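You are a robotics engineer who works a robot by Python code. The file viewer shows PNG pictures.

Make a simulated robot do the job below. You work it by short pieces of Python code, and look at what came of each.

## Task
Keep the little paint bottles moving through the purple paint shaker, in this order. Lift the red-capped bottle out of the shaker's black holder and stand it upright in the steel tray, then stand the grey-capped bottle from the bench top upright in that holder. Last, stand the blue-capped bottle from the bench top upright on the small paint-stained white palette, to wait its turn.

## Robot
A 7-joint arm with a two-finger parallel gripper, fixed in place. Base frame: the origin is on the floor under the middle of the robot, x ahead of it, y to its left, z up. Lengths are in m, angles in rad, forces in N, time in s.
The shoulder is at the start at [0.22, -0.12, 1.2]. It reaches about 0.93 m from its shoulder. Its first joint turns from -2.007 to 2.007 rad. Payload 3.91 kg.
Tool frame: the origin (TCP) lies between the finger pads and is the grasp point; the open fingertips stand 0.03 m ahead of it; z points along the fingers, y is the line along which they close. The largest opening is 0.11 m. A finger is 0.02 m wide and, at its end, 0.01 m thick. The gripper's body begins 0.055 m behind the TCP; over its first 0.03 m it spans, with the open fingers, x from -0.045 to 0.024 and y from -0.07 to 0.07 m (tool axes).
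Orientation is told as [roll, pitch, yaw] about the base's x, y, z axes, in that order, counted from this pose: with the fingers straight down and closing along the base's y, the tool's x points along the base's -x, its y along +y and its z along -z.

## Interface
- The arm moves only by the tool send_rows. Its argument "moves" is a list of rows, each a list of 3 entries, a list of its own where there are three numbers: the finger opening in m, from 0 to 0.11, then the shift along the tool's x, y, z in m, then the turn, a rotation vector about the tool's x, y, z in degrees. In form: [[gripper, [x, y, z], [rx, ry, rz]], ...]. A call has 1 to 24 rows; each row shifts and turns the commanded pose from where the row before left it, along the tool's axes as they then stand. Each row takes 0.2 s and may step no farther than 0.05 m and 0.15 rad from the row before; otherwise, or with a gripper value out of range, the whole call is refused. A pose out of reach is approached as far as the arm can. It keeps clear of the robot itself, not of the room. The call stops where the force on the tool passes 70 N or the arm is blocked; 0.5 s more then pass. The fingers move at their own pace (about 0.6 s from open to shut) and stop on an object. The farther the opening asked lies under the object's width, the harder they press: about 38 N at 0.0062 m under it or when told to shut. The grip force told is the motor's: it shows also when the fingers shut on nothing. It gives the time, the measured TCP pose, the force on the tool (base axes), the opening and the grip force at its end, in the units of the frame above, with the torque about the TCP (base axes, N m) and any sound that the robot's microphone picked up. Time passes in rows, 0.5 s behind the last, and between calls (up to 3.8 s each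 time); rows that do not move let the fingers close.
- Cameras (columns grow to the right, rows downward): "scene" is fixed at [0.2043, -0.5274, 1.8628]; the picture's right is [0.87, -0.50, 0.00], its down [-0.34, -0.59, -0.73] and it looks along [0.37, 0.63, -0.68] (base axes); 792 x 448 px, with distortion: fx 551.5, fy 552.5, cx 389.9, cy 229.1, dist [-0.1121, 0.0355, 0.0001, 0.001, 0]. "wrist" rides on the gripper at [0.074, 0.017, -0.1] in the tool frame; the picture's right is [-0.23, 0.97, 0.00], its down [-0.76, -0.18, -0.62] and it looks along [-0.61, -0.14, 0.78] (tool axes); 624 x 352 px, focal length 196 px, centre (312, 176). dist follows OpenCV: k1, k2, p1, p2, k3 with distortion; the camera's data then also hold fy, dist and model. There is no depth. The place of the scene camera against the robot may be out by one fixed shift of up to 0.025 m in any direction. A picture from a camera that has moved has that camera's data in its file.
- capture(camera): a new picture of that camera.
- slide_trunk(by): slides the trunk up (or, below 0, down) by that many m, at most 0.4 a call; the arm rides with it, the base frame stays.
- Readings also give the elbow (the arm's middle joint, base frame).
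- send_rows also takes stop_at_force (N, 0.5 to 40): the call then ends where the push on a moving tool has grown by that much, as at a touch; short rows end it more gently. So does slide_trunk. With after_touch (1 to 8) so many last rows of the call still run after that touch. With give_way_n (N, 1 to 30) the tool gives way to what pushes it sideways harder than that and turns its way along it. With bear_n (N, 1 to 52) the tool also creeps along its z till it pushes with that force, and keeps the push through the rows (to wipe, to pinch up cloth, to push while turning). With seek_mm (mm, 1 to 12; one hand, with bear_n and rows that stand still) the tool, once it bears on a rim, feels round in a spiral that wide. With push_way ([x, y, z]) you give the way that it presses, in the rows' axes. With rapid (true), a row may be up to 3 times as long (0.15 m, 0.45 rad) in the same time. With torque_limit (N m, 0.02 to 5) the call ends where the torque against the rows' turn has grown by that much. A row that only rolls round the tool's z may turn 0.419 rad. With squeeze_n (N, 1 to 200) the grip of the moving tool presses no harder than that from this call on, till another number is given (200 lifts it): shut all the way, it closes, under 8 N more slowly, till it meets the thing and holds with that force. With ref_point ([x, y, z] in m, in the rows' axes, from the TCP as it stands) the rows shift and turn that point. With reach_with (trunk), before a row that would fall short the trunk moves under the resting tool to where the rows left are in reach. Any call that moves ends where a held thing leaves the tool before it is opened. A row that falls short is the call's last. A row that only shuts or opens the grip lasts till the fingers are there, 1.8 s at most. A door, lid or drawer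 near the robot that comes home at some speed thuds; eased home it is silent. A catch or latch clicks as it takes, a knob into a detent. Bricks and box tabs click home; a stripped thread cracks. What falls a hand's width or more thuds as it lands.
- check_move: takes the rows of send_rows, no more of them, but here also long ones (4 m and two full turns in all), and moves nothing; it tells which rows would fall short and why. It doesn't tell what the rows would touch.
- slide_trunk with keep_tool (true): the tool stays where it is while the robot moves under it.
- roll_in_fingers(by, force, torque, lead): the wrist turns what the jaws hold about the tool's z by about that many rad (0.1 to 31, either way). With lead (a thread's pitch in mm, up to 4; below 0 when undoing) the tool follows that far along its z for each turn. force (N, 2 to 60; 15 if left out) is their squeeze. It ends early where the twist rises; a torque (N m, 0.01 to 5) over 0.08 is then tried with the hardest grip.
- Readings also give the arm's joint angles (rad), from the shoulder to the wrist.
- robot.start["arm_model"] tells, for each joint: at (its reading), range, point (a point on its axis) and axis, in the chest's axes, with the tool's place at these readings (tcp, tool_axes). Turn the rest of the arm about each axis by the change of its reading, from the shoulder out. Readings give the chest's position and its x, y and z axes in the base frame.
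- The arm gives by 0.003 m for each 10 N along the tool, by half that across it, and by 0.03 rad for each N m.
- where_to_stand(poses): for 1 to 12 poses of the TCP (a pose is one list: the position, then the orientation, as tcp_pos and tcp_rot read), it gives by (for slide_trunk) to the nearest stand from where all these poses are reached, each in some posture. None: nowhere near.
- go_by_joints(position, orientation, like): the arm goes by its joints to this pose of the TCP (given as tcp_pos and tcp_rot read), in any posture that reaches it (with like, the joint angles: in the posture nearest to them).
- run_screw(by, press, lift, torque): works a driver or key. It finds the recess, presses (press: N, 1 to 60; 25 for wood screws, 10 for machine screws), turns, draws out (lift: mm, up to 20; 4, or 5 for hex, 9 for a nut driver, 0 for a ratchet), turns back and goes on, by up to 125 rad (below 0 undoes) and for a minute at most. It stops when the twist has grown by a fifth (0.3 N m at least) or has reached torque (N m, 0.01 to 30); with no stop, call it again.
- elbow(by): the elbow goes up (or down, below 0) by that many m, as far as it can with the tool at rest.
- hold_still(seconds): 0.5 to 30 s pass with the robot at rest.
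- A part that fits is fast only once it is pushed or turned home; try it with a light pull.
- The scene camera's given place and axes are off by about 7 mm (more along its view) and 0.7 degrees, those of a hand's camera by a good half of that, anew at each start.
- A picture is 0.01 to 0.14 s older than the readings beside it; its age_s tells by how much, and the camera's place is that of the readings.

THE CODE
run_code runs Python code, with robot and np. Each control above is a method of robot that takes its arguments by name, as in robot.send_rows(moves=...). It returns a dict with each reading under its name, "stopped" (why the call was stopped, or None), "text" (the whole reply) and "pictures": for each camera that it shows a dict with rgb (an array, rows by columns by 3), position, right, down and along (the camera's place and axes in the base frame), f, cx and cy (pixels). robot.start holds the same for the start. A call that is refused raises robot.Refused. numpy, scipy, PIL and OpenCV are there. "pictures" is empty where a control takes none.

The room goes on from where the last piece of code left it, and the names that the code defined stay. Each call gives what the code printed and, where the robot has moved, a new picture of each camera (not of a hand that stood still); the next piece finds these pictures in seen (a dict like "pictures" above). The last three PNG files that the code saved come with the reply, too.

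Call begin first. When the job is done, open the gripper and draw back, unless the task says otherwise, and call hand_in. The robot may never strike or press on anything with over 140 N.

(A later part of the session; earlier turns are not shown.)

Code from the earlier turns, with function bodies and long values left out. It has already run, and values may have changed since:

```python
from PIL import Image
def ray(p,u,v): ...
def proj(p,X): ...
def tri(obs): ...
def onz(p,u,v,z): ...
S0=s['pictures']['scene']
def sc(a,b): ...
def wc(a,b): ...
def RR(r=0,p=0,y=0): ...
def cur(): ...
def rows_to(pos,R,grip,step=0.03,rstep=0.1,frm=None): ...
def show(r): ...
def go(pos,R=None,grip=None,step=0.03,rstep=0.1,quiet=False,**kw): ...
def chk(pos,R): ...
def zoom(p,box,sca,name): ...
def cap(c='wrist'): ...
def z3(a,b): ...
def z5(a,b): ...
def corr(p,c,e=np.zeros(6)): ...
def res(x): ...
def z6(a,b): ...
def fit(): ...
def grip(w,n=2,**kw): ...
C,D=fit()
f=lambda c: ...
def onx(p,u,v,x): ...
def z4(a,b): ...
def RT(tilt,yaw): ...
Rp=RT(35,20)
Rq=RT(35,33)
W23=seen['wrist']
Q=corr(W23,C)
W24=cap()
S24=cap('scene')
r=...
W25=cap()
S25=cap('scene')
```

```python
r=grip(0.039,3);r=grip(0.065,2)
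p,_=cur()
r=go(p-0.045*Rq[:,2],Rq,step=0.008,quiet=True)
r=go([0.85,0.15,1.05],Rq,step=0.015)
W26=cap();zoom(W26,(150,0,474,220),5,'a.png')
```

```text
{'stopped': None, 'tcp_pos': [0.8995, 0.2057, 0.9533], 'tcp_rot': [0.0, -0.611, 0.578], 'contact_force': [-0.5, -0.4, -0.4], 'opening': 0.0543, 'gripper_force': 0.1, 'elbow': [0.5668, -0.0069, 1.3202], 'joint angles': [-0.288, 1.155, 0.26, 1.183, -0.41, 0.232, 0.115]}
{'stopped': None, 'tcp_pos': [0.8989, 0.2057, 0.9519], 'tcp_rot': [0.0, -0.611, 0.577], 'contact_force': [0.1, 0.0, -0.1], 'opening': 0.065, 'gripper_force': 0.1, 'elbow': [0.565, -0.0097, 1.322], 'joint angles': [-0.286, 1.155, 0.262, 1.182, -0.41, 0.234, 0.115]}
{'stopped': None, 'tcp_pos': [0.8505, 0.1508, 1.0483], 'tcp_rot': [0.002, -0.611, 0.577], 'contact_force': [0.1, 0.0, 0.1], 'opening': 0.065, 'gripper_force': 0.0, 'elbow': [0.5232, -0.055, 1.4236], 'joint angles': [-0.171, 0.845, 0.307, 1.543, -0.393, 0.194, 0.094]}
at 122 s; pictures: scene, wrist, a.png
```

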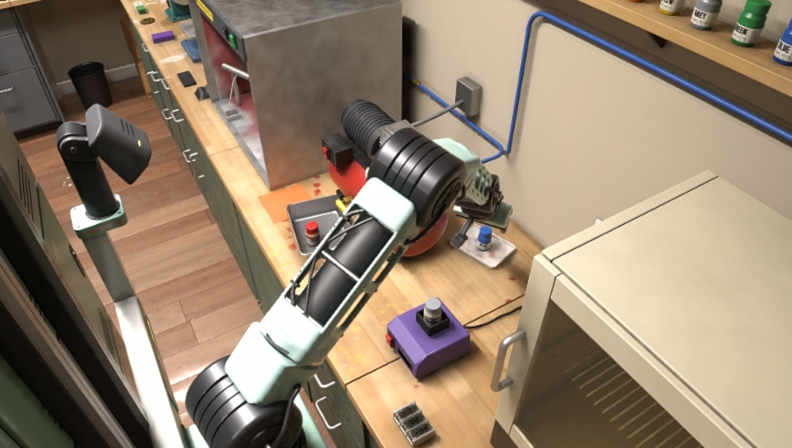

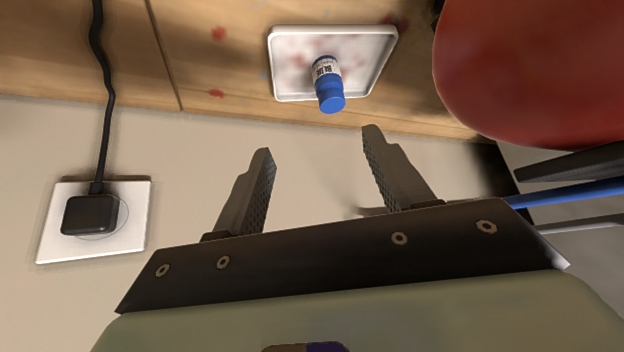

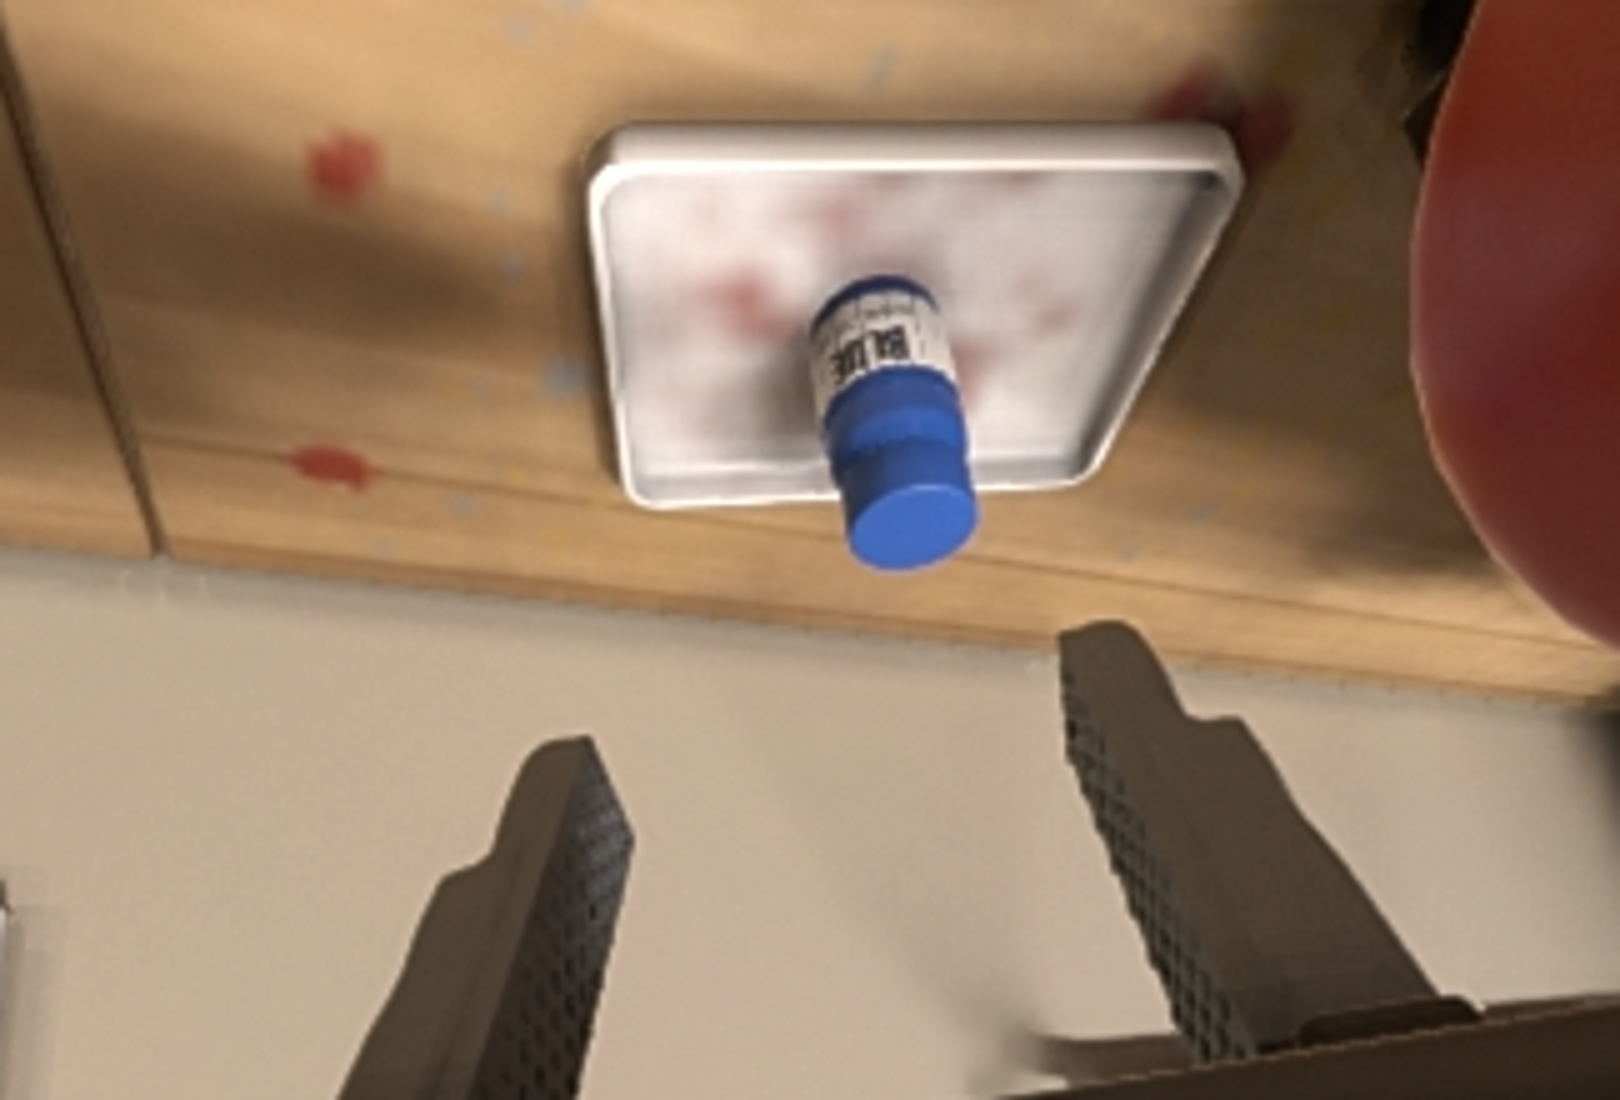

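```python
r=go([0.76,0.12,1.13],Rq,step=0.02,quiet=True)
r=go([0.62,0.11,1.16],RT(15,10),step=0.02,quiet=True)
r=go([0.50,0.13,1.17],RR(),step=0.02,quiet=True)
r=go([0.37,0.31,1.173],RR(),grip=0.11,step=0.025)
robot.hold_still(seconds=2)
Sf=cap('scene');zoom(Sf,(250,150,570,448),4,'a.png')
d=np.abs(Sf['rgb'].astype(int)-S0['rgb'].astype(int)).max(2)
Image.fromarray(np.clip(d*3,0,255).astype('uint8')).resize((1584,896)).save('b.png')
```

```text
{'stopped': None, 'tcp_pos': [0.3689, 0.3118, 1.1746], 'tcp_rot': [0.0, 0.003, -0.001], 'contact_force': [-0.7, 0.2, -0.1], 'opening': 0.1101, 'gripper_force': 0.0, 'elbow': [0.3106, 0.0206, 1.5464], 'joint angles': [-0.935, 0.354, 0.377, 1.868, -0.154, 0.951, 1.381]}
at 133 s; pictures: scene, wrist, a.png, b.png
```

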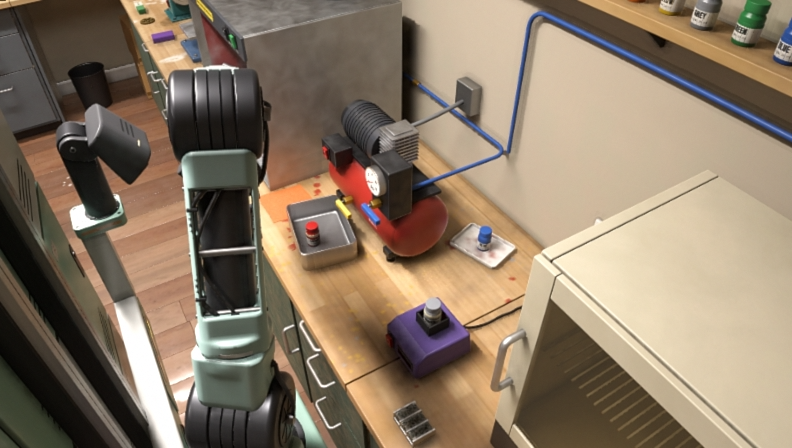

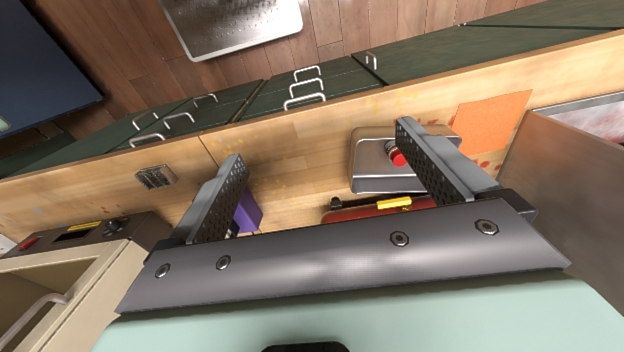

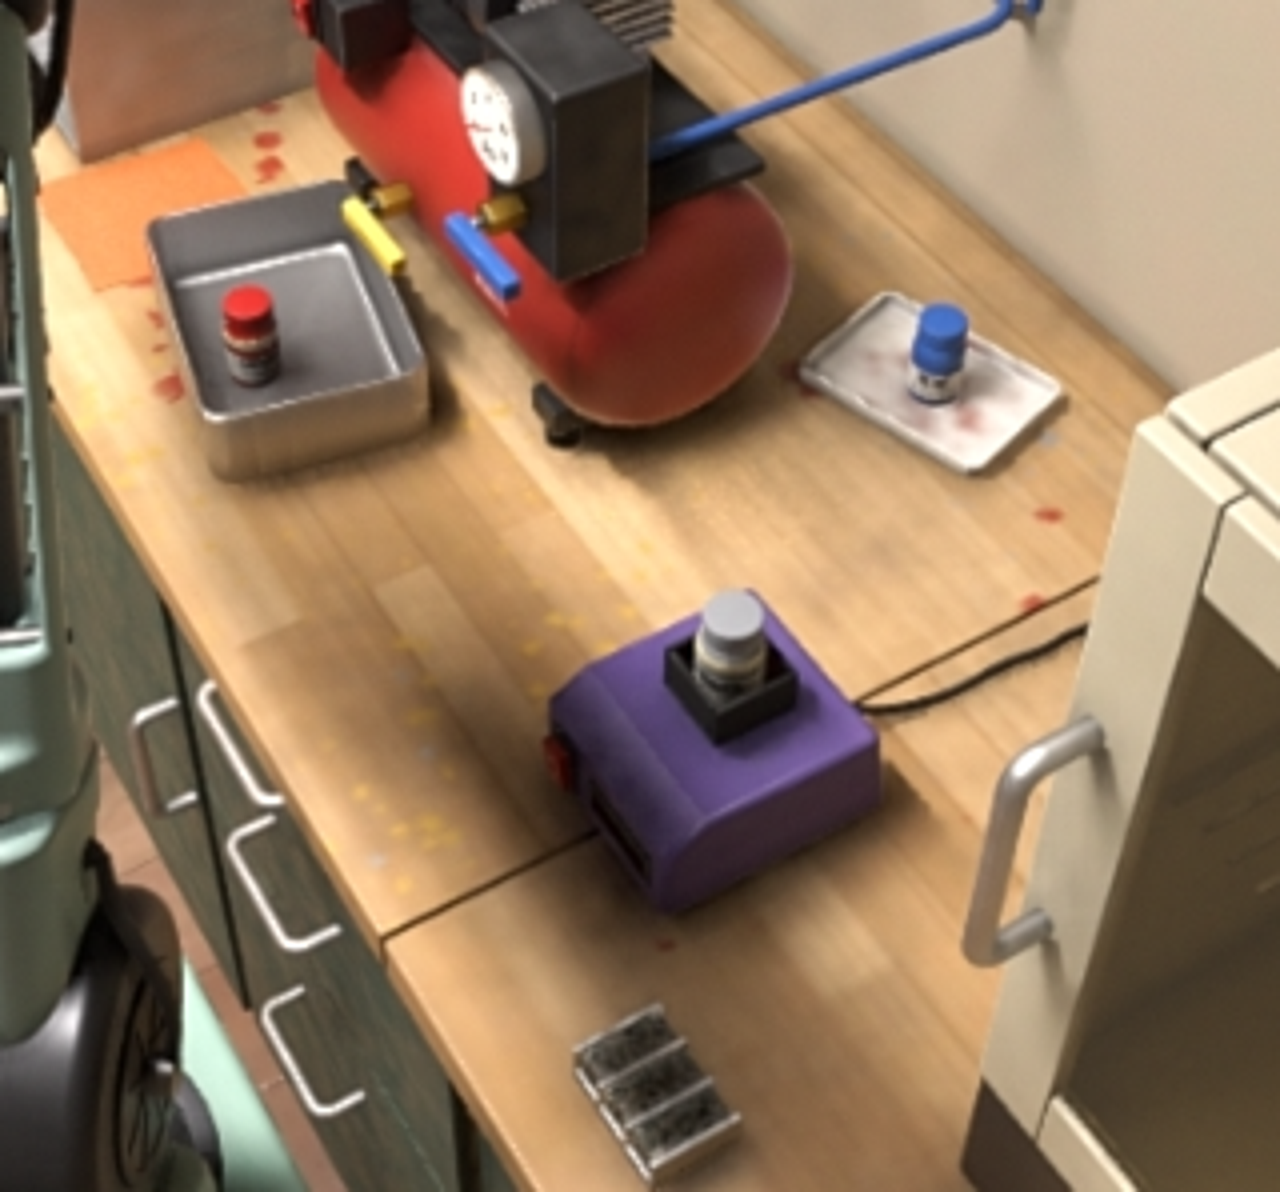

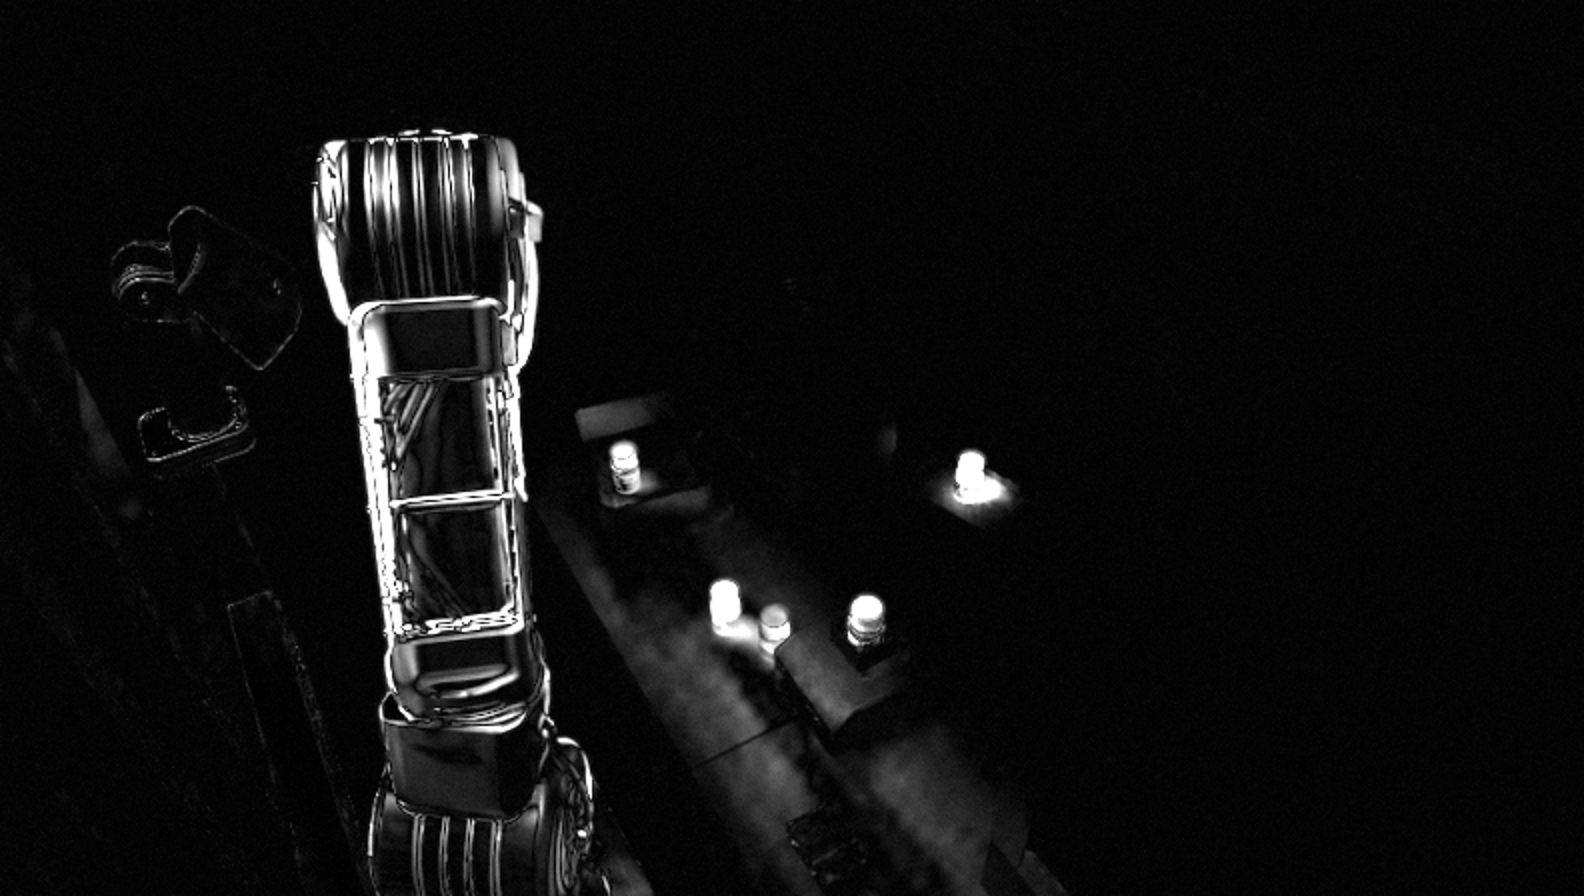

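Request:
hand_in()

```text
Handed in.
```

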